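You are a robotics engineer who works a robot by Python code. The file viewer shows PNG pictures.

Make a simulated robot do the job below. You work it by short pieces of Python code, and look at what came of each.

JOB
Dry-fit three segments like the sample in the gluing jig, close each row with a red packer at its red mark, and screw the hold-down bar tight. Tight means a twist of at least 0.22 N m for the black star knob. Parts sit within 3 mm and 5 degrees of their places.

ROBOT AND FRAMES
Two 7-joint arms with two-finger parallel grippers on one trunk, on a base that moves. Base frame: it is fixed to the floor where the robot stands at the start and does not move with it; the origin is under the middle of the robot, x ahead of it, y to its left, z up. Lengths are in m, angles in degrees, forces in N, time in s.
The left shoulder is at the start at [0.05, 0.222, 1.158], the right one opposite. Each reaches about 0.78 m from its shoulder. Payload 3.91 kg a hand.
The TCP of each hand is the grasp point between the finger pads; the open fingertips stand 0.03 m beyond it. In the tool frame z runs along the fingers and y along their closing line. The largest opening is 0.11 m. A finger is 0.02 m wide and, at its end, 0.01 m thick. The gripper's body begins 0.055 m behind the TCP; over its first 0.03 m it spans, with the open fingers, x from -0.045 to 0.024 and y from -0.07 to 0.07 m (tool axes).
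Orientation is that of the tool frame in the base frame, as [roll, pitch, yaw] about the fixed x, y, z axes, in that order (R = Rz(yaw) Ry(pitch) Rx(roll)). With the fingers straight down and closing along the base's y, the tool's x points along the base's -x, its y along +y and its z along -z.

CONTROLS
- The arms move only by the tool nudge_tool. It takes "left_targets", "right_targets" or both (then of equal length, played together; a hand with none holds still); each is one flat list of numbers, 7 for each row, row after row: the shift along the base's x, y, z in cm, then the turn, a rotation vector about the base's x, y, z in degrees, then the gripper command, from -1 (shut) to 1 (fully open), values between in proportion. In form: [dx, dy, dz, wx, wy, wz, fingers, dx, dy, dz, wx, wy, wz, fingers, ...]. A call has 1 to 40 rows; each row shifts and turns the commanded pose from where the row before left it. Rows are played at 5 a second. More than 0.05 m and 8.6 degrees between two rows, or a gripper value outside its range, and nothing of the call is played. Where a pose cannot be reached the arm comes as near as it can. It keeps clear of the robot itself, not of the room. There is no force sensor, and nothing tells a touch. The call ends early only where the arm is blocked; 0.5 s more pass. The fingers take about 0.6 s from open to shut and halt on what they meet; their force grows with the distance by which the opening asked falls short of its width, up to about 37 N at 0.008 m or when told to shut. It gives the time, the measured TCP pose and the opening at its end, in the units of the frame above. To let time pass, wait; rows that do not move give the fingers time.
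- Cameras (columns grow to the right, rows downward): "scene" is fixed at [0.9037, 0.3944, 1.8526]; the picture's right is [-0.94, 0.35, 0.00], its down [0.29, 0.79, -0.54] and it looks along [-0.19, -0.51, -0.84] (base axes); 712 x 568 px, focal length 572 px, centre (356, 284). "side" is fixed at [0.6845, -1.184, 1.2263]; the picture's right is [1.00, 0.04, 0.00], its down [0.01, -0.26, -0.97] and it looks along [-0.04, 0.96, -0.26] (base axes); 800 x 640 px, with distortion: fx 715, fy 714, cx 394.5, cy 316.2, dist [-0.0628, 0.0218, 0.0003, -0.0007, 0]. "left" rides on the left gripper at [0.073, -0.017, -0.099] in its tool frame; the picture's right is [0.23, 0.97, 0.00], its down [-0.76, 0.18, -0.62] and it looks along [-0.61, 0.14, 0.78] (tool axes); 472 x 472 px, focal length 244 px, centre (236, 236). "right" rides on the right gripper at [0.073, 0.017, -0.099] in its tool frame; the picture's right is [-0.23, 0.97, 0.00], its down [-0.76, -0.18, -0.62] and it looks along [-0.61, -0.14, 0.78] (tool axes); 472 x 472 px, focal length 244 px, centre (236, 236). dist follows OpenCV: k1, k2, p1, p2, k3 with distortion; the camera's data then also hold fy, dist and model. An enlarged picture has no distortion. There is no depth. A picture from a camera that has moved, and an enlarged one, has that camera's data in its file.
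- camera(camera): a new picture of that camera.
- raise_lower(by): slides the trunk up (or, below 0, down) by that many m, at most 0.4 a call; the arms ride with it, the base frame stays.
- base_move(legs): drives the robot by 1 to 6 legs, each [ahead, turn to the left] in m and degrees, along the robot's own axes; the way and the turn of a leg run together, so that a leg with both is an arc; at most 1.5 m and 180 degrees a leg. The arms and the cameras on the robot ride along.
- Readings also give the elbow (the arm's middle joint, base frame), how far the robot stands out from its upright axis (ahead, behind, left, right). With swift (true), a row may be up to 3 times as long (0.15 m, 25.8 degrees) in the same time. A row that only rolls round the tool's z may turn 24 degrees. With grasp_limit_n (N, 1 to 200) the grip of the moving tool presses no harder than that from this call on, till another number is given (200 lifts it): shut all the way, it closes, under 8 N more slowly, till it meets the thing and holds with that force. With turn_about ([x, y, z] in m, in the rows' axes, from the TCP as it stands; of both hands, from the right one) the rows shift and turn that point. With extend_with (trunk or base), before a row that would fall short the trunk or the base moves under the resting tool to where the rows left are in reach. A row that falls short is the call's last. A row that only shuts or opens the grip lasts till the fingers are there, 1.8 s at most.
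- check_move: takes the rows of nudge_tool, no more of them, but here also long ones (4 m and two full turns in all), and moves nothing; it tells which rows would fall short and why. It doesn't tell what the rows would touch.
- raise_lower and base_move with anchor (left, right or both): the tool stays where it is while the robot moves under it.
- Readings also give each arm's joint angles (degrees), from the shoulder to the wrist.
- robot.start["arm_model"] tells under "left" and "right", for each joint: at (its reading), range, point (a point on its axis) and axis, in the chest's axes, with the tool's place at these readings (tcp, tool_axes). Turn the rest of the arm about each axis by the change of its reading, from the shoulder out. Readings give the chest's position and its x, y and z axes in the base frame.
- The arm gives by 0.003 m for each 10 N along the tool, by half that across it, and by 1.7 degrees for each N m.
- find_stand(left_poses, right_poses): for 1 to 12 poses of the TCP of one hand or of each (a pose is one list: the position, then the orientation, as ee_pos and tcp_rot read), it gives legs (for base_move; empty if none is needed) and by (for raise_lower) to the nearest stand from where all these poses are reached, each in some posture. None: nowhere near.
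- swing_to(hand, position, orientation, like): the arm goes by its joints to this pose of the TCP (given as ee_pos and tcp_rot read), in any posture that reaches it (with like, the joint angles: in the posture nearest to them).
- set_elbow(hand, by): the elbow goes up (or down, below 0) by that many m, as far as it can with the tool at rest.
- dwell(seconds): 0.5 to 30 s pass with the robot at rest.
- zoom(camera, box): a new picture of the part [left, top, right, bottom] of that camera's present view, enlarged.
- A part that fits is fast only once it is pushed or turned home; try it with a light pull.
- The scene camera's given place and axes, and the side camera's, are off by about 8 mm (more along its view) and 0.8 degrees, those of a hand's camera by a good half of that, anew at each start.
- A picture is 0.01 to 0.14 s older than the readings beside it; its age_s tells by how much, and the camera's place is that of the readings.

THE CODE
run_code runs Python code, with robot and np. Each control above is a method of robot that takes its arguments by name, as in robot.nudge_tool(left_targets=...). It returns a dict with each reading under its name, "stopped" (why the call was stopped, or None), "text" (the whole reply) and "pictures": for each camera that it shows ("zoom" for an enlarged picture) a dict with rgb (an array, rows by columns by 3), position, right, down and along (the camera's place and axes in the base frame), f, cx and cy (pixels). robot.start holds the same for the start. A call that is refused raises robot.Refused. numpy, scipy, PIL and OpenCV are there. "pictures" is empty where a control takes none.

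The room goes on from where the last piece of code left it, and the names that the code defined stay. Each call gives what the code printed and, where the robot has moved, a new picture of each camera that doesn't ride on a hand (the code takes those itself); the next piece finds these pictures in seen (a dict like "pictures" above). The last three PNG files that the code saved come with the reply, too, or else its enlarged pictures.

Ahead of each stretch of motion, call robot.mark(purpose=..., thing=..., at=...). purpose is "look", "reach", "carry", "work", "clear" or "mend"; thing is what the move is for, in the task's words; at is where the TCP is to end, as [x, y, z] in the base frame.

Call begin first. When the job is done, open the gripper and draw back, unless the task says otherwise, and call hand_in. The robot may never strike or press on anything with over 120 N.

Request:
begin()

```text
The code runs in /workdir/runs/start0.
t: 0.0
left_ee_pos: [0.4026, -0.0154, 1.2076]
left_tcp_rot: [-180.0, 0.0, 180.0]
left_gripper_width: 0.11
left_joint angles: [119.1, 7.6, -82.7, 75.3, -63.8, 106.9, -106.4]
left_elbow: [0.3084, 0.2396, 1.3029]
right_ee_pos: [0.2884, -0.3241, 1.169]
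right_tcp_rot: [-179.9, 0.0, -179.9]
right_gripper_width: 0.1102
right_joint angles: [0.4, 112.7, 31.2, 119.9, -53.8, 103.1, -139.5]
right_elbow: [0.0653, -0.4944, 1.2847]
trunk travel left (down, up): [-0.4, 0.082]
robot x, y, heading: [-0.0007, 0.0009, -0.1]
stands out: [0.448, 0.293, 0.304, 0.565]
chest position: [-0.0001, 0.0008, 1.1579]
chest axes: [[1.0, 0.0, 0.0], [0.0, 1.0, 0.0], [0.0, 0.0, 1.0]]
at 0 s; pictures: scene, side
```

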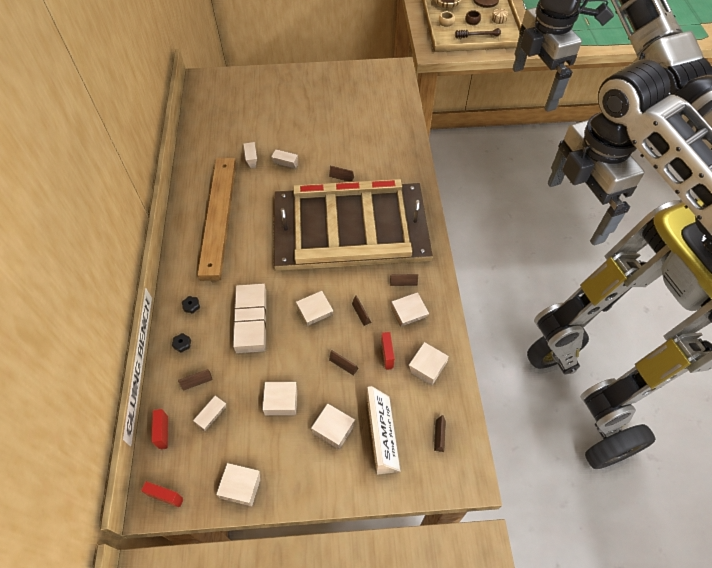

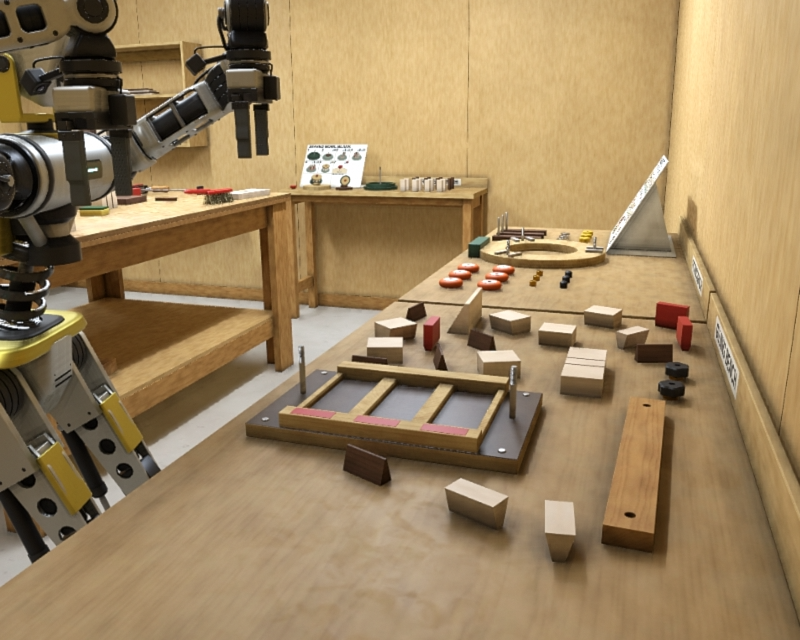

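```python
from PIL import Image
import cv2, json
print(robot.start.keys())
for k,v in robot.start.items():
    if k not in('pictures',): print(k, v)
for c,p in robot.start['pictures'].items():
    print(c,{k:v for k,v in p.items() if k!='rgb'})
def sv(p,name):
    Image.fromarray(p['rgb']).save(name)
r=robot.zoom(camera='scene',box=[210,270,330,366]); p=r['pictures']['zoom']; print({k:v for k,v in p.items() if k!='rgb'}, p['rgb'].shape); sv(p,'z1.png')
r=robot.zoom(camera='scene',box=[260,150,440,290]); p=r['pictures']['zoom']; sv(p,'z2.png')
r=robot.zoom(camera='side',box=[530,310,660,414]); p=r['pictures']['zoom']; sv(p,'z3.png')
```

```text
dict_keys(['stopped', 'text', 't', 'left_ee_pos', 'left_tcp_rot', 'left_gripper_width', 'left_joint angles', 'left_elbow', 'right_ee_pos', 'right_tcp_rot', 'right_gripper_width', 'right_joint angles', 'right_elbow', 'trunk travel left (down, up)', 'robot x, y, heading', 'stands out', 'chest position', 'chest axes', 'pictures', 'arm_model'])
stopped None
text t: 0.0
left_ee_pos: [0.4026, -0.0154, 1.2076]
left_tcp_rot: [-180.0, 0.0, 180.0]
left_gripper_width: 0.11
left_joint angles: [119.1, 7.6, -82.7, 75.3, -63.8, 106.9, -106.4]
left_elbow: [0.3084, 0.2396, 1.3029]
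right_ee_pos: [0.2884, -0.3241, 1.169]
right_tcp_rot: [-179.9, 0.0, -179.9]
right_gripper_width: 0.1102
right_joint angles: [0.4, 112.7, 31.2, 119.9, -53.8, 103.1, -139.5]
right_elbow: [0.0653, -0.4944, 1.2847]
trunk travel left (down, up): [-0.4, 0.082]
robot x, y, heading: [-0.0007, 0.0009, -0.1]
stands out: [0.448, 0.293, 0.304, 0.565]
chest position: [-0.0001, 0.0008, 1.1579]
chest axes: [[1.0, 0.0, 0.0], [0.0, 1.0, 0.0], [0.0, 0.0, 1.0]]
t 0.0
left_ee_pos [0.4026, -0.0154, 1.2076]
left_tcp_rot [-180.0, 0.0, 180.0]
left_gripper_width 0.11
left_joint angles [119.1, 7.6, -82.7, 75.3, -63.8, 106.9, -106.4]
left_elbow [0.3084, 0.2396, 1.3029]
right_ee_pos [0.2884, -0.3241, 1.169]
right_tcp_rot [-179.9, 0.0, -179.9]
right_gripper_width 0.1102
right_joint angles [0.4, 112.7, 31.2, 119.9, -53.8, 103.1, -139.5]
right_elbow [0.0653, -0.4944, 1.2847]
trunk travel left (down, up) [-0.4, 0.082]
robot x, y, heading [-0.0007, 0.0009, -0.1]
stands out [0.448, 0.293, 0.304, 0.565]
chest position [-0.0001, 0.0008, 1.1579]
chest axes [[1.0, 0.0, 0.0], [0.0, 1.0, 0.0], [0.0, 0.0, 1.0]]
arm_model {'left': {'at': [119.08, 7.55, -82.74, 75.31, -63.83, 106.86, -106.4], 'range': [[-66.0, 170.0], [-23.0, 147.0], [-147.0, 147.0], [2.0, 144.0], [-164.0, 164.0], [-115.0, 115.0], [-172.0, 172.0]], 'point': [[0.05, 0.1578, 0.0], [0.05, 0.2222, 0.0], [0.1273, 0.234, 0.043], [0.3089, 0.2417, 0.1469], [0.3503, 0.1646, 0.1821], [0.4033, -0.0152, 0.2389], [0.4033, -0.0152, 0.1839]], 'axis': [[0.0, -1.0, 0.0], [-0.486, 0.0, 0.8739], [-0.8664, -0.1314, -0.4818], [0.4967, -0.1253, -0.8589], [-0.2704, 0.9179, -0.2903], [0.9592, 0.2826, 0.0], [-0.0001, 0.0003, 1.0]], 'slides': [False, False, False, False, False, False, False], 'tcp': [0.4033, -0.0152, 0.0489], 'tool_axes': [[-1.0, -0.0004, -0.0001], [-0.0004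, 1.0, -0.0003], [0.0001, -0.0003, -1.0]]}, 'right': {'at': [0.4, 112.74, 31.22, 119.9, -53.75, 103.14, -139.47], 'range': [[-66.0, 170.0], [-23.0, 147.0], [-147.0, 147.0], [2.0, 144.0], [-164.0, 164.0], [-115.0, 115.0], [-172.0, 172.0]], 'point': [[0.05, -0.1578, 0.0], [0.05, -0.2222, 0.0], [0.0498, -0.3046, 0.0345], [0.0662, -0.4927, 0.1247], [0.1429, -0.4483, 0.1572], [0.2877, -0.3243, 0.2016], [0.2877, -0.3243, 0.1466]], 'axis': [[0.0, -1.0, 0.0], [-1.0, 0.0, -0.0069], [-0.0027, -0.9223, 0.3866], [-0.5238, 0.3306, 0.7851], [0.7398, 0.6335, 0.2268], [-0.6503, 0.7597, -0.0006], [0.0, -0.0008, -1.0]], 'slides': [False, False, False, False, False, False, False], 'tcp': [0.2877, -0.3244, 0.0116], 'tool_axes': [[-1.0, -0.0006, 0.0], [-0.0006, 1.0, -0.0008], [0.0, -0.0008, -1.0]]}}
scene {'position': array([0.9037, 0.3944, 1.8526]), 'right': array([-0.9382,  0.3462,  0.    ]), 'down': array([ 0.2903,  0.7867, -0.5449]), 'along': array([-0.1886, -0.5112, -0.8385]), 'f': 571.7, 'cx': 356.0, 'cy': 284.0, 'age_s': 0.113}
right {'position': array([ 0.2144, -0.3077,  1.2685]), 'right': array([ 2.276e-01,  9.738e-01, -2.000e-04]), 'down': array([ 0.7609, -0.1777,  0.624 ]), 'along': array([ 0.6077, -0.1422, -0.7814]), 'f': 244.1, 'cx': 236.0, 'cy': 236.0, 'age_s': 0.024}
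left {'position': array([ 0.3307, -0.0317,  1.3069]), 'right': array([-2.277e-01,  9.738e-01,  5.000e-04]), 'down': array([0.7609, 0.1776, 0.6241]), 'along': array([ 0.6076,  0.1425, -0.7813]), 'f': 244.1, 'cx': 236.0, 'cy': 236.0, 'age_s': 0.022}
side {'position': array([ 0.6845, -1.184 ,  1.2263]), 'right': array([0.9991, 0.0429, 0.    ]), 'down': array([ 0.0112, -0.2613, -0.9652]), 'along': array([-0.0414,  0.9643, -0.2615]), 'f': 715.0, 'cx': 394.5, 'cy': 316.2, 'fy': 714.0, 'dist': array([-0.0628,  0.0218,  0.0003, -0.0007,  0.    ]), 'model': 'radial', 'age_s': 0.065}
{'position': array([0.9037, 0.3944, 1.8526]), 'right': array([-0.9382,  0.3462,  0.    ]), 'down': array([ 0.2903,  0.7867, -0.5449]), 'along': array([-0.1886, -0.5112, -0.8385]), 'f': 3382.8, 'cx': 864.8, 'cy': 82.8, 'age_s': 0.113} (568, 712, 3)
at 0 s; pictures: z1.png, z2.png, z3.png
```

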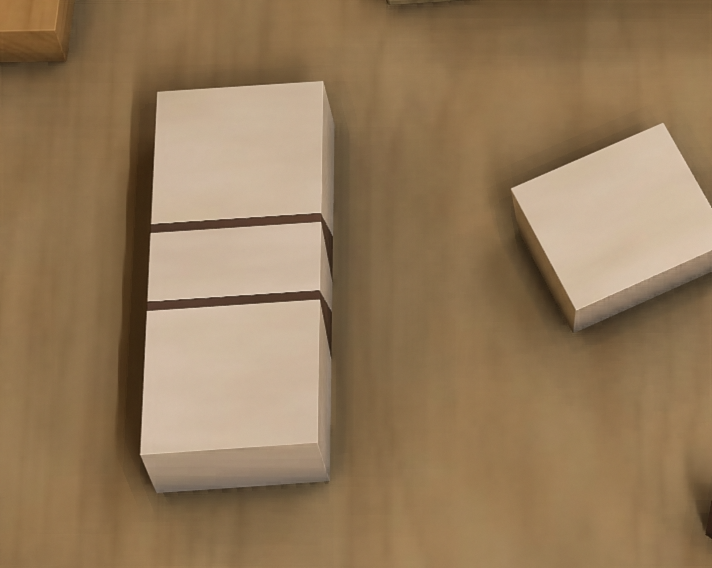

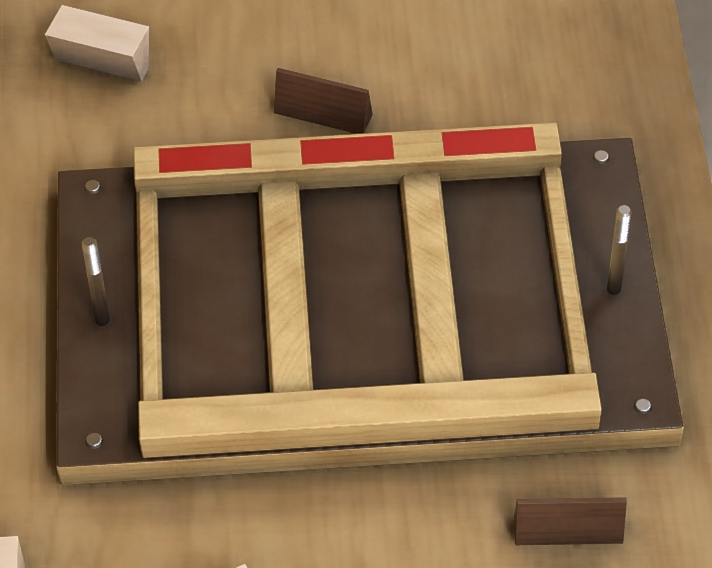

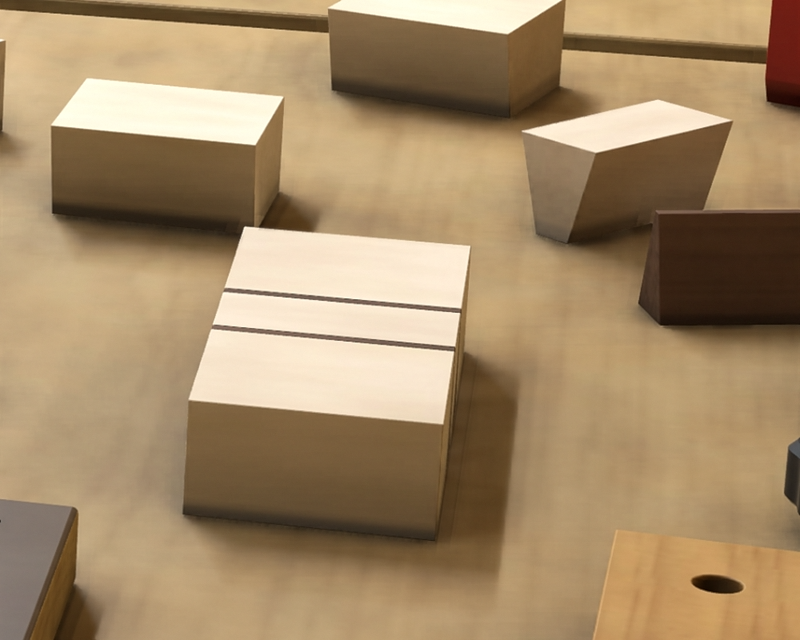

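```python
Z={}
def zm(cam,box,name):
    r=robot.zoom(camera=cam,box=box); p=r['pictures']['zoom']; sv(p,name+'.png'); Z[name]=p; return p
zm('scene',[280,260,460,404],'a1')
zm('scene',[130,340,330,520],'a2')
zm('scene',[290,360,470,504],'a3')
```

```text
at 0 s; pictures: a1.png, a2.png, a3.png
```

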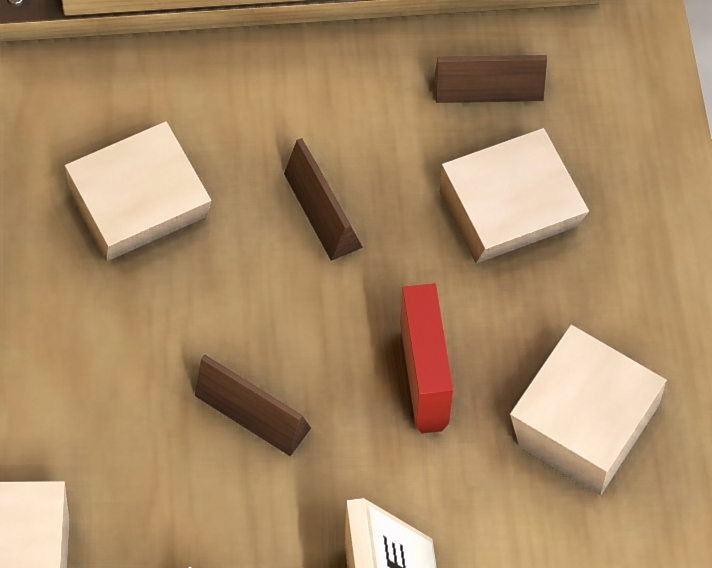

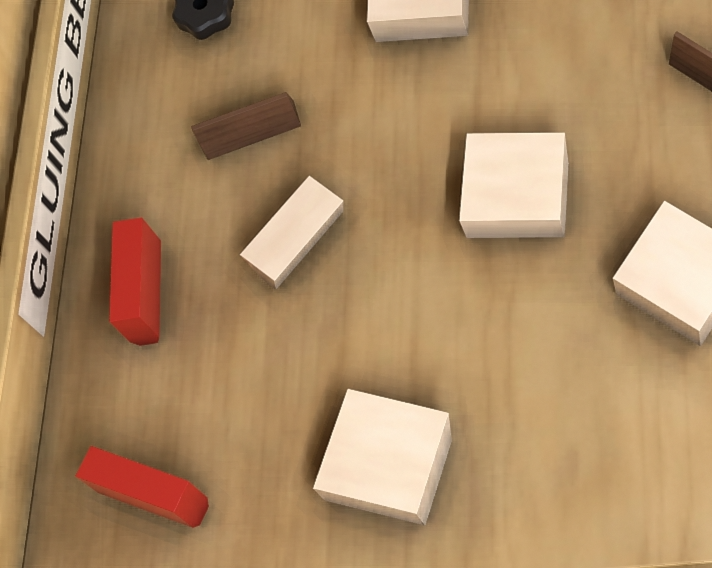

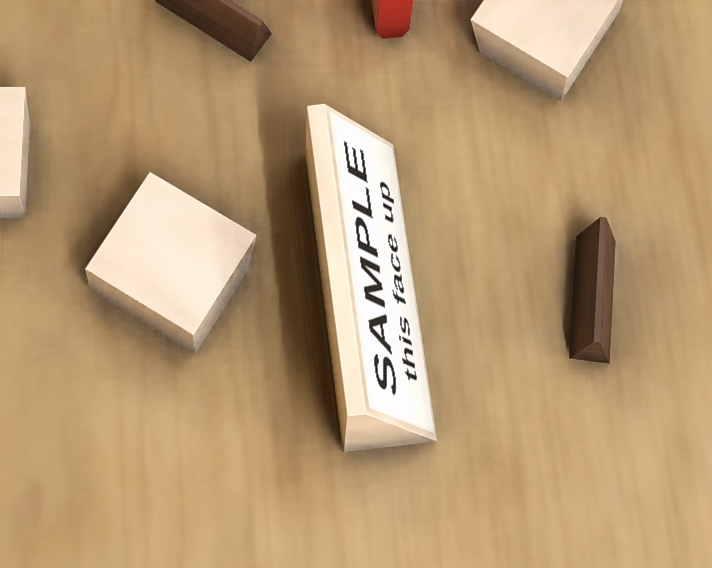

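```python
zm('side',[350,275,530,419],'b1')
zm('side',[560,290,720,418],'b2')
zm('side',[230,320,560,584],'b3')
```

```text
at 0 s; pictures: b1.png, b2.png, b3.png
```

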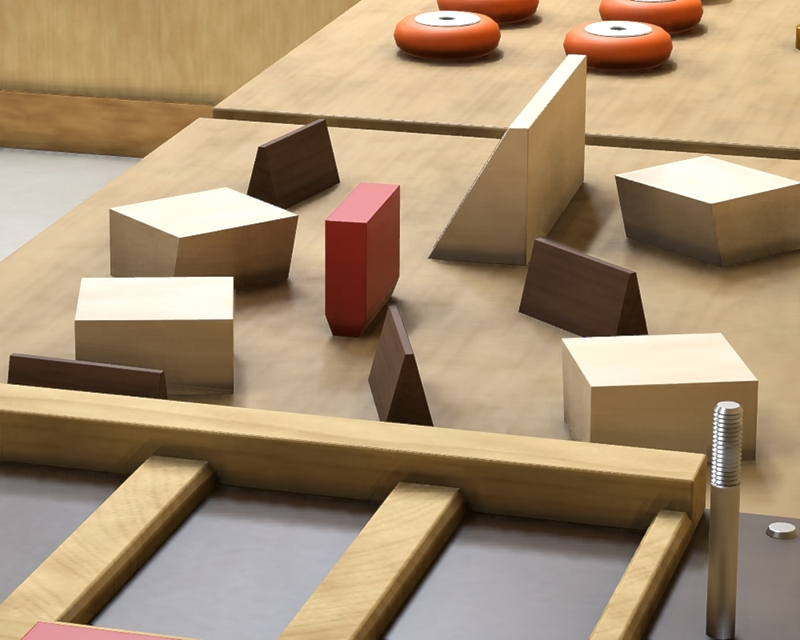

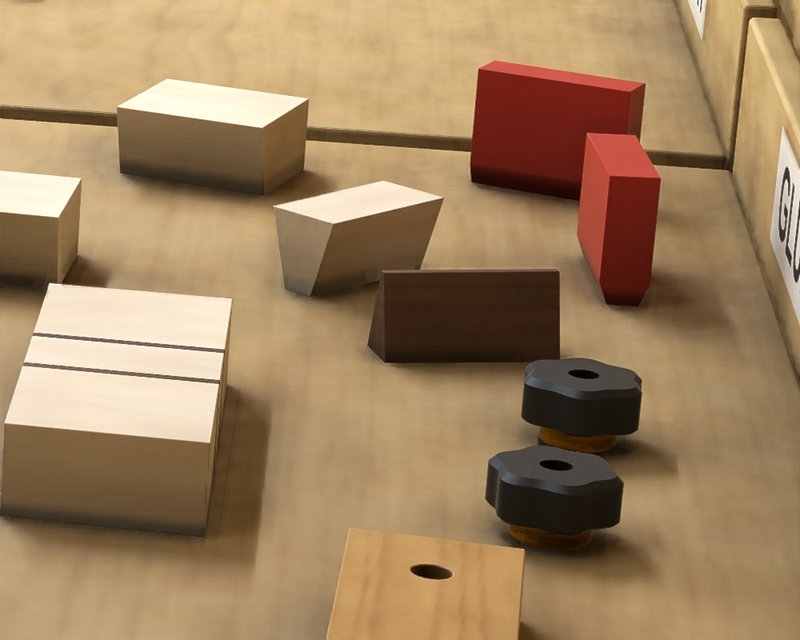

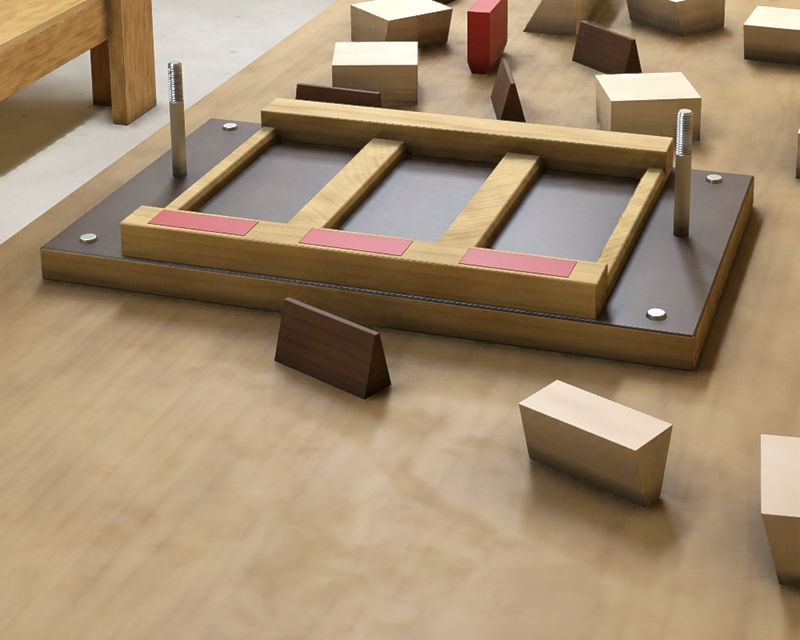

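```python
def ray(p,u,v):
    x=(u-p['cx'])/p['f']; y=(v-p['cy'])/p.get('fy',p['f'])
    if 'dist' in p:
        q=cv2.undistortPoints(np.array([[[x,y]]],float),np.eye(3),np.array(p['dist'],float))[0,0]; x,y=q
    d=np.array(p['right'])*x+np.array(p['down'])*y+np.array(p['along'])
    return np.array(p['position'],float), d/np.linalg.norm(d)
def onz(p,u,v,z):
    o,d=ray(p,u,v); return o+d*(z-o[2])/d[2]
def tri(*obs):
    A=np.zeros((3,3)); b=np.zeros(3); rs=[]
    for p,u,v in obs:
        o,d=ray(p,u,v); M=np.eye(3)-np.outer(d,d); A+=M; b+=M@o; rs.append((o,M))
    X=np.linalg.solve(A,b)
    return X,[round(float(np.linalg.norm(M@(X-o))),4) for o,M in rs]
np.set_printoptions(precision=4,suppress=True,linewidth=160)
# sample top corners
for a,b in [((157,92),(444,424)),((323,82),(188,401)),((141,455),(471,246)),((318,442),(244,227))]:
    print(tri((Z['z1'],*a),(Z['z3'],*b)))
print('jig')
for a,b in [((93,186),(657,314)),((601,155),(88,237)),((94,439),(714,177)),((643,405),(230,126)),((89,242),(685,111)),((624,209),(175,64)),((101,323),(681,235)),((614,291),(180,175))]:
    print(tri((Z['z2'],*a),(Z['b3'],*b)))
print(tri((Z['z1'],329,481),(Z['z3'],0,0)))
zm('scene',[180,130,320,242],'a4')
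zm('scene',[150,230,290,370],'a5')
zm('side',[430,440,690,600],'b4')
```

```text
Traceback (most recent call last):
  File "code4", line 18, in <module>
    print(tri((Z['z1'],*a),(Z['z3'],*b)))
               ~^^^^^^
KeyError: 'z1'
at 0 s; pictures: none, as the robot has not moved
```

```python
zm('scene',[210,270,330,366],'z1');zm('scene',[260,150,440,290],'z2');zm('side',[530,310,660,414],'z3')
for a,b in [((157,92),(444,424)),((323,82),(188,401)),((141,455),(471,246)),((318,442),(244,227))]:
    print(tri((Z['z1'],*a),(Z['z3'],*b)))
print('jig')
for a,b in [((93,186),(657,314)),((601,155),(88,237)),((94,439),(714,177)),((643,405),(230,126)),((89,242),(685,111)),((624,209),(175,64)),((101,323),(681,235)),((614,291),(180,175))]:
    print(tri((Z['z2'],*a),(Z['b3'],*b)))
zm('scene',[225,125,365,237],'a4')
zm('scene',[150,230,290,370],'a5')
zm('side',[430,440,690,600],'b4')
```

```text
(array([ 0.9194, -0.2714,  0.8936]), [0.0062, 0.0062])
(array([ 0.866 , -0.2559,  0.8929]), [0.0063, 0.0063])
(array([ 0.957 , -0.1401,  0.893 ]), [0.0064, 0.0064])
(array([ 0.9035, -0.1249,  0.8928]), [0.0065, 0.0065])
jig
(array([ 0.7635, -0.4751,  0.8855]), [0.007, 0.007])
(array([ 0.4863, -0.3931,  0.8853]), [0.0087, 0.0087])
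(array([ 0.8121, -0.3057,  0.8856]), [0.0066, 0.0066])
(array([ 0.5348, -0.2241,  0.8843]), [0.0084, 0.0084])
(array([ 0.7851, -0.3813,  0.9494]), [0.0061, 0.0061])
(array([ 0.5174, -0.3028,  0.9482]), [0.0084, 0.0084])
(array([ 0.7861, -0.3804,  0.8833]), [0.0062, 0.0062])
(array([ 0.5177, -0.3013,  0.8829]), [0.0084, 0.0084])
at 0 s; pictures: a4.png, a5.png, b4.png
```

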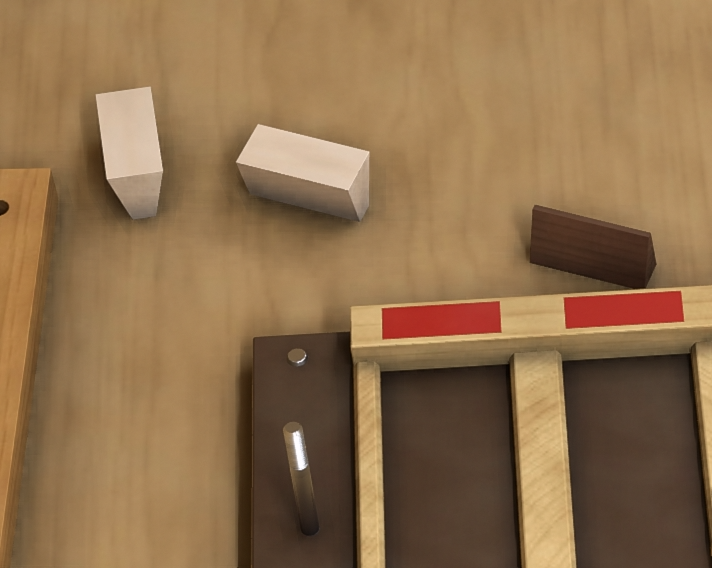

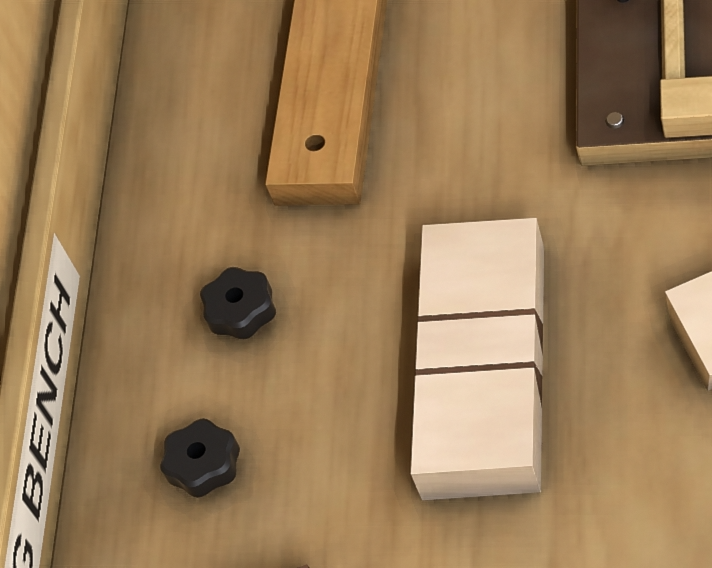

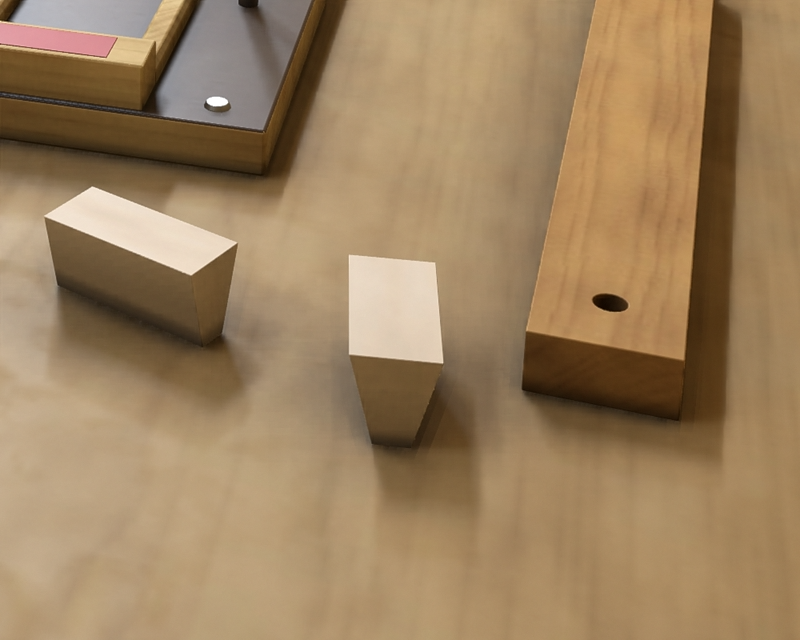

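```python
def cam(c,name):
    r=robot.camera(camera=c); p=r['pictures'][c]; sv(p,name+'.png'); Z[name]=p; return p
cam('left','L0');cam('right','R0')
zm('left',[180,60,420,300],'L0z')
```

```text
at 0 s; pictures: L0.png, R0.png, L0z.png
```

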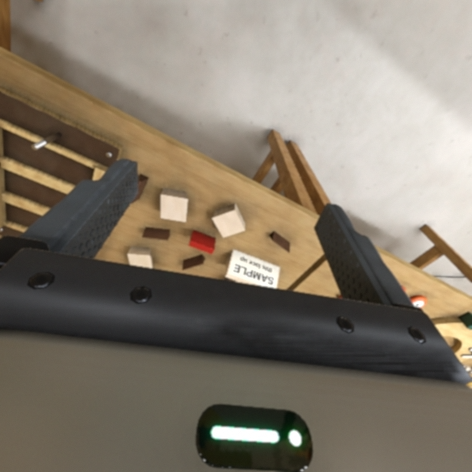

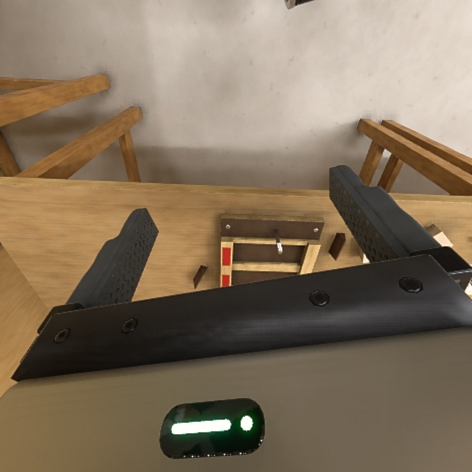

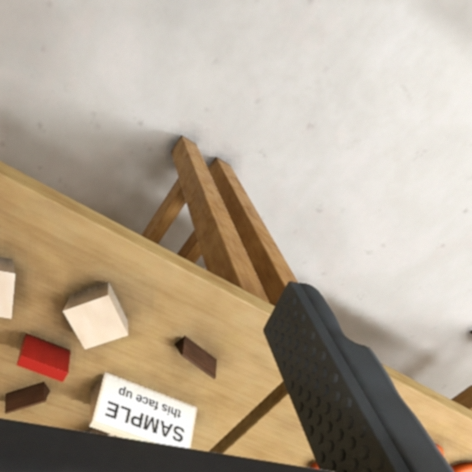

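```python
zm('scene',[535,160,655,256],'f1')
zm('scene',[490,30,610,126],'f2')
zm('side',[30,80,300,296],'f3')
```

```text
at 0 s; pictures: f1.png, f2.png, f3.png
```

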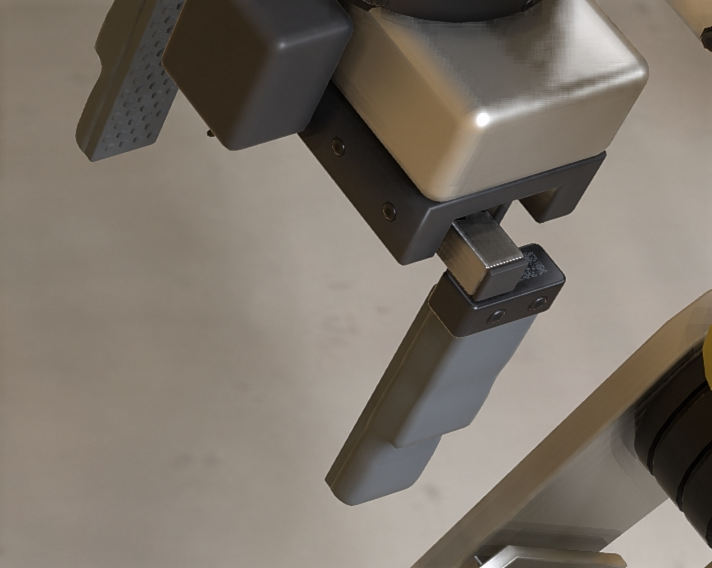

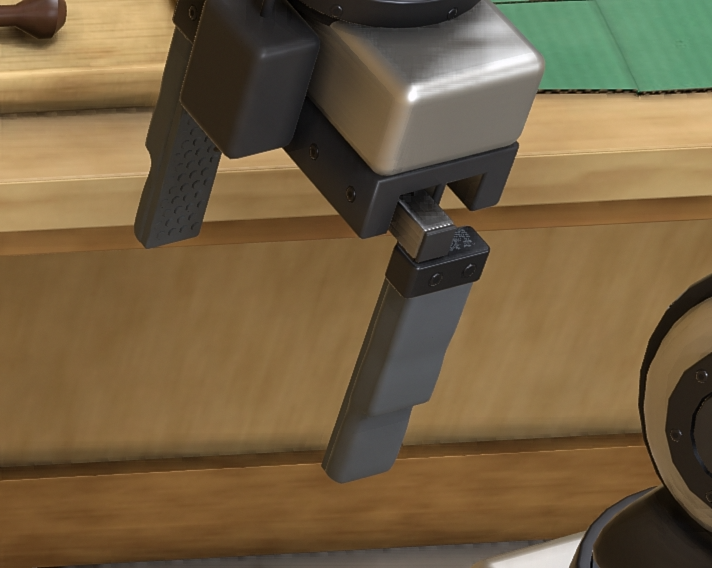

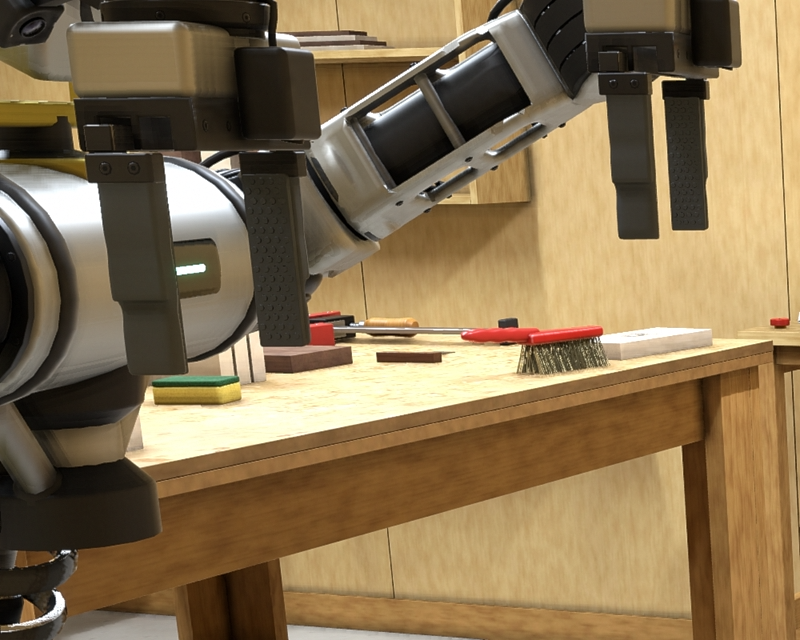

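```python
zm('side',[55,150,175,246],'f4')
zm('side',[200,100,320,196],'f5')
zm('right',[210,190,360,340],'R0z')
```

```text
at 0 s; pictures: f4.png, f5.png, R0z.png
```

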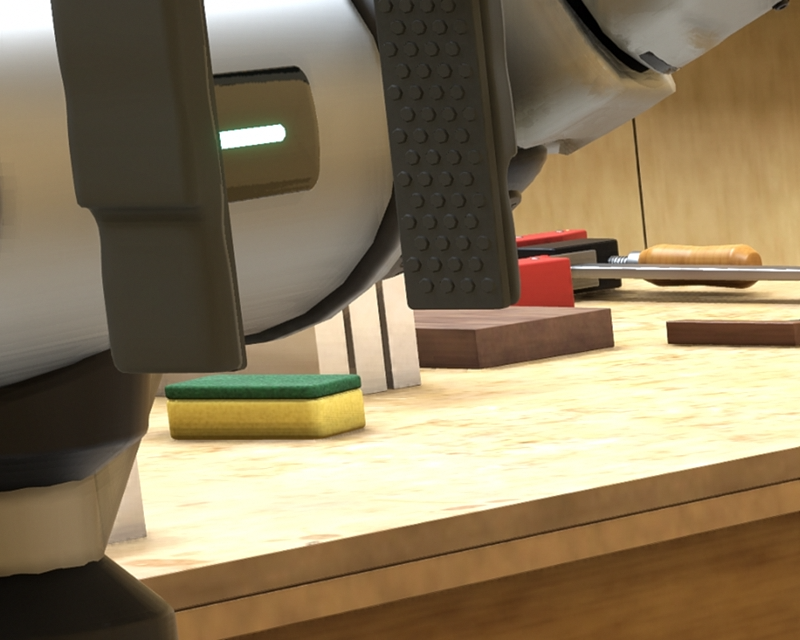

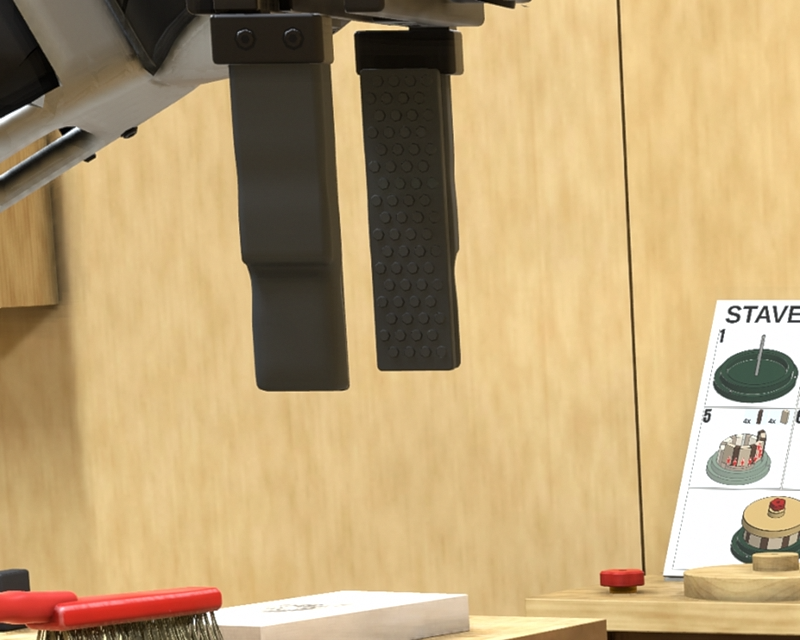

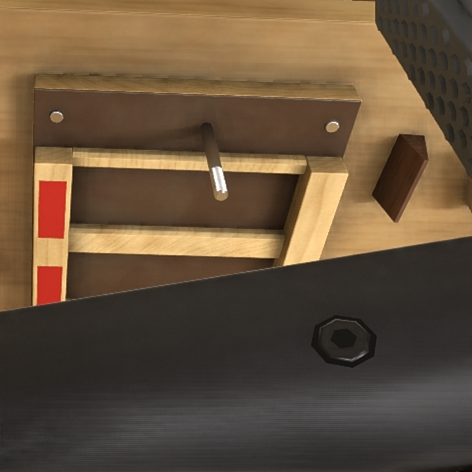

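```python
zm('left',[140,170,260,290],'L0z2')
zm('left',[0,80,140,220],'L0z3')
zm('left',[200,190,300,290],'L0z4')
```

```text
at 0 s; pictures: L0z2.png, L0z3.png, L0z4.png
```

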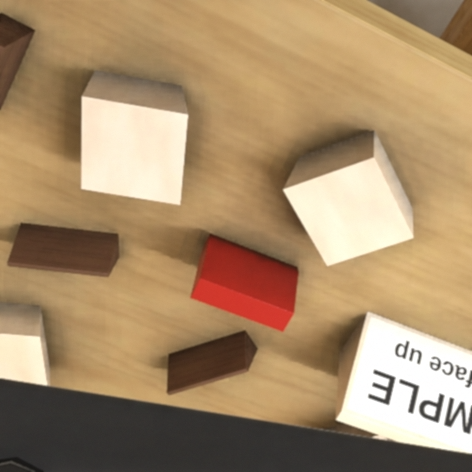

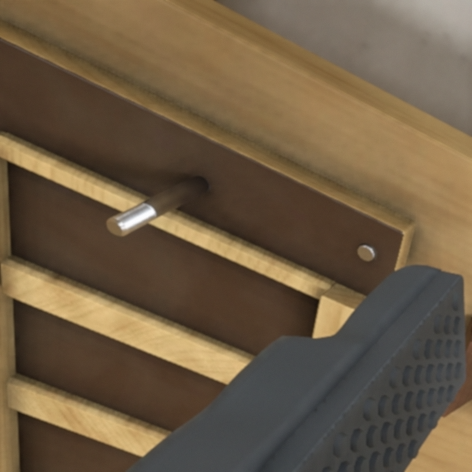

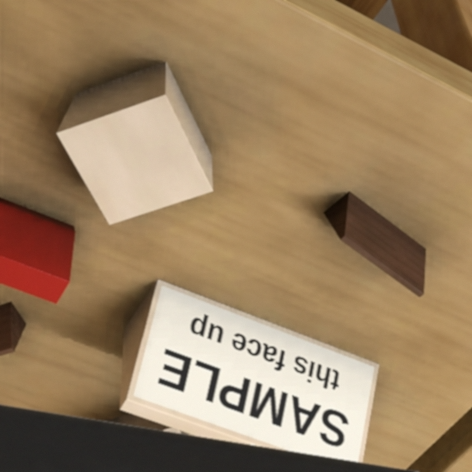

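```python
from scipy.spatial.transform import Rotation as Rot
from scipy.optimize import least_squares
from scipy import ndimage as ndi
def edgefit(img,a,b,w=4,trim=0.15,n=None):
    a=np.array(a,float);b=np.array(b,float);L=np.linalg.norm(b-a);t=(b-a)/L;nn=np.array([-t[1],t[0]])
    n=n or max(8,int(L/1.5)); s=np.linspace(trim,1-trim,n); off=np.arange(-w,w+.01,0.25)
    P=a[None,None]+s[:,None,None]*(b-a)+off[None,:,None]*nn
    im=img.astype(float)
    V=np.stack([ndi.map_coordinates(im[...,c],[P[...,1],P[...,0]],order=1,mode='nearest') for c in range(3)],-1)
    G=ndi.gaussian_filter1d(V,3,axis=1,order=1,mode='nearest'); G=ndi.gaussian_filter1d(G,1.5,axis=0,mode='nearest'); G=np.linalg.norm(G,axis=-1)
    k=G.argmax(1); o=off[k].astype(float)
    for i in range(n):
        if 0<k[i]<len(off)-1:
            y0,y1,y2=G[i,k[i]-1:k[i]+2]; o[i]+=0.25*0.5*(y0-y2)/(y0-2*y1+y2-1e-9)
    m=np.ones(n,bool)
    for it in range(4):
        c=np.polyfit(s[m],o[m],1); r=o-np.polyval(c,s); m=np.abs(r)<max(0.3,2*np.median(np.abs(r))*1.48)
    return a+nn*np.polyval(c,0), b+nn*np.polyval(c,1)
def isect(l1,l2):
    p,q=l1; r,s=l2; t=np.linalg.solve(np.array([q-p,r-s]).T,r-p); return p+t[0]*(q-p)
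def polyfit(p,pts,w=3.5):
    img=p['rgb']; pts=[np.array(x,float) for x in pts]
    ls=[edgefit(img,pts[i],pts[(i+1)%len(pts)],w) for i in range(len(pts))]
    out=np.array([isect(ls[i-1],ls[i]) for i in range(len(pts))])
    return out+0.5   # pixel centres at +0.5
OBS=[] # (pic, cam, id, u, v, sigma)
def addq(name,camn,ids,pts,fit=True,sig=0.7):
    q=polyfit(Z[name],pts) if fit else np.array(pts,float)+0.5
    d=np.abs(q-0.5-np.array(pts)).max()
    if d>3: print('big shift',name,ids,d)
    for i,(u,v) in zip(ids,q): OBS.append((name,camn,i,u,v,sig if fit else 1.5))
def ids(b,s): return [b+'_'+c for c in s]
addq('a1','scene',ids('B1','abcd'),[(66,165),(166,122),(211,201),(109,246)])
addq('b1','side',ids('B1','cdab'),[(563,338),(722,333),(758,380),(590,386)])
addq('a1','scene',ids('B2','abcd'),[(442,164),(544,128),(589,211),(484,249)])
addq('b1','side',ids('B2','cdab'),[(80,277),(233,277),(233,319),(75,320)])
addq('L0z2','left',ids('B2','bcda'),[(82,96),(188,114),(181,204),(81,188)])
addq('a1','scene',ids('B3','abcd'),[(572,325),(667,381),(607,473),(511,414)])
addq('b1','side',ids('B3','bcda'),[(110,208),(226,188),(298,215),(179,237)])
addq('L0z2','left',ids('B3','abcd'),[(284,189),(373,157),(413,237),(328,265)])
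addq('a2','scene',ids('B4','abcd'),[(467,133),(565,133),(565,220),(460,221)])
addq('z3','side',ids('B4','cdab'),[(87,78),(284,97),(256,144),(52,127)])
addq('a2','scene',ids('B6','abcd'),[(348,389),(449,412),(420,515),(314,487)])
addq('b2','side',ids('B6','cdab'),[(168,79),(308,99),(263,127),(118,107)])
addq('a2','scene',ids('K3','abcd'),[(310,177),(344,203),(275,281),(241,255)])
addq('b2','side',ids('K3','bcda'),[(275,206),(384,181),(443,198),(332,224)])
addq('a4','scene',ids('K1','abcd'),[(96,95),(150,87),(163,171),(107,179)])
addq('b4','side',ids('K1','cdab'),[(349,255),(436,263),(443,364),(349,355)])
addq('a4','scene',ids('K2','abcd'),[(258,124),(369,152),(349,190),(236,161)])
addq('b4','side',ids('K2','bcda'),[(45,217),(93,187),(238,243),(192,275)])
addq('z1','scene',ids('S','abcd'),[(157,92),(323,82),(318,442),(141,455)])
addq('z3','side',ids('S','abcd'),[(444,424),(188,401),(244,227),(471,246)])
addq('z2','scene',ids('M1','abcd'),[(442,132),(533,127),(536,151),(444,156)])
addq('b3','side',ids('M1','abcd'),[(246,235),(147,224),(164,210),(260,220)])
addq('R0z','right',ids('M1','abcd'),[(37,238),(39,181),(67,181),(65,238)])
addq('z2','scene',ids('M2','abcd'),[(301,140),(392,135),(394,159),(302,164)])
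addq('b3','side',ids('M2','abcd'),[(403,255),(298,243),(312,229),(414,240)])
addq('z2','scene',ids('M3','abcd'),[(159,148),(250,143),(251,167),(159,172)])
addq('b3','side',ids('M3','abcd'),[(571,277),(459,263),(470,249),(577,261)])
addq('z2','scene',['s1','s2','s3','s4','T2','T1'],[(93,186),(601,155),(94,439),(643,405),(89,242),(624,209)],False)
addq('b3','side',['s1','s2','s3','s4','T2','T1'],[(657,313),(88,237),(714,177),(230,125),(685,111),(175,64)],False)
addq('R0z','right',['s2','s4','T1'],[(57,117),(332,127),(221,195)],False)
addq('L0z3','left',['s4','T1'],[(366,253),(115,228)],False)
S0=robot.start
def toolR(rpy): return Rot.from_euler('xyz',rpy,degrees=True).as_matrix()
KNOWN={}
for h in('left','right'):
    R=toolR(S0[h+'_tcp_rot']);p=np.array(S0[h+'_ee_pos'])
    for sx,nx in((1,'n'),(-1,'f')):   # n: base -x side
        for sy,ny in((1,'P'),(-1,'M')):
            KNOWN[h[0]+nx+ny]=p+R@np.array([sx*0.01,sy*0.055,0.03])
def proj(p,X,c=None):
    X=np.atleast_2d(X); Rm=np.array([p['right'],p['down'],p['along']],float)
    U,_,Vt=np.linalg.svd(Rm); Rm=U@Vt
    q=(X-p['position'])@Rm.T
    if c is not None: q=Rot.from_rotvec(c[3:6]).apply(q-c[:3])
    x=q[:,0]/q[:,2];y=q[:,1]/q[:,2]
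    if 'dist' in p:
        k1,k2,p1,p2,k3=p['dist'];r2=x*x+y*y;f=1+k1*r2+k2*r2**2
        x,y=x*f+2*p1*x*y+p2*(r2+2*x*x),y*f+p1*(r2+2*y*y)+2*p2*x*y
    return np.stack([p['cx']+p['f']*x,p['cy']+p.get('fy',p['f'])*y],-1)
for n,k in[('f1','l'),('f2','r'),('f4','r'),('f5','l'),('L0','l'),('R0','r')]:
    print(n,{i:proj(Z[n],X)[0].round(1).tolist() for i,X in KNOWN.items() if i[0]==k})
```

```text
big shift a2 ['B6_a', 'B6_b', 'B6_c', 'B6_d'] 3.381182084090767
big shift b3 ['M1_a', 'M1_b', 'M1_c', 'M1_d'] 5.277884434223552
big shift b3 ['M2_a', 'M2_b', 'M2_c', 'M2_d'] 5.090847524074206
big shift b3 ['M3_a', 'M3_b', 'M3_c', 'M3_d'] 3.9704739923574834
f1 {'lnP': [371.9, 494.4], 'lnM': [139.4, 184.1], 'lfP': [302.8, 516.8], 'lfM': [73.6, 203.7]}
f2 {'rnP': [352.3, 494.4], 'rnM': [178.2, 281.8], 'rfP': [296.1, 509.5], 'rfM': [124.3, 295.4]}
f4 {'rnP': [390.1, 297.1], 'rnM': [125.9, 354.9], 'rfP': [488.6, 297.5], 'rfM': [237.0, 355.4]}
f5 {'lnP': [358.2, 358.4], 'lnM': [248.6, 377.3], 'lfP': [435.0, 358.5], 'lfM': [332.8, 377.4]}
L0 {'lnP': [326.7, 201.7], 'lnM': [140.9, 161.8], 'lfP': [312.9, 227.3], 'lfM': [141.2, 193.6]}
R0 {'rnP': [330.5, 165.1], 'rnM': [146.7, 204.7], 'rfP': [330.3, 196.3], 'rfM': [160.2, 229.9]}
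at 0 s; pictures: none, as the robot has not moved
```

```python
zm('left',[95,140,175,220],'Lf1');zm('left',[295,185,375,265],'Lf2');zm('right',[105,190,185,270],'Rf1');zm('right',[305,145,385,225],'Rf2')
def mosaic(names,out,cols=2,marks=None):
    ims=[Z[n]['rgb'].copy() for n in names]
    if marks:
        for n,im in zip(names,ims):
            for X in marks(n):
                cv2.circle(im,(int(round(X[0]-.5)),int(round(X[1]-.5))),3,(255,0,0),1)
    H=max(i.shape[0] for i in ims);W=max(i.shape[1] for i in ims);rows=(len(ims)+cols-1)//cols
    M=np.zeros((rows*H,cols*W,3),np.uint8)
    for k,i in enumerate(ims): M[k//cols*H:k//cols*H+i.shape[0],k%cols*W:k%cols*W+i.shape[1]]=i
    Image.fromarray(M).save(out)
mosaic(['Lf1','Lf2','Rf1','Rf2'],'m.png',marks=lambda n:[proj(Z[n],X)[0] for i,X in KNOWN.items() if i[0]==n[0].lower()])
for n in ['Lf1','Lf2','Rf1','Rf2']: print(n,{i:proj(Z[n],X)[0].round(1).tolist() for i,X in KNOWN.items() if i[0]==n[0].lower()})
```

```text
Lf1 {'lnP': [1366.7, 363.8], 'lnM': [271.1, 128.6], 'lfP': [1285.6, 515.2], 'lfM': [272.9, 316.1]}
Lf2 {'lnP': [186.7, 98.3], 'lnM': [-908.9, -136.9], 'lfP': [105.6, 249.7], 'lfM': [-907.1, 50.6]}
Rf1 {'rnP': [1330.1, -146.8], 'rnM': [245.9, 86.6], 'rfP': [1329.0, 37.0], 'rfM': [326.0, 235.3]}
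Rf2 {'rnP': [150.1, 118.7], 'rnM': [-934.1, 352.1], 'rfP': [149.0, 302.5], 'rfM': [-854.0, 500.8]}
at 0 s; pictures: Rf1.png, Rf2.png, m.png
```

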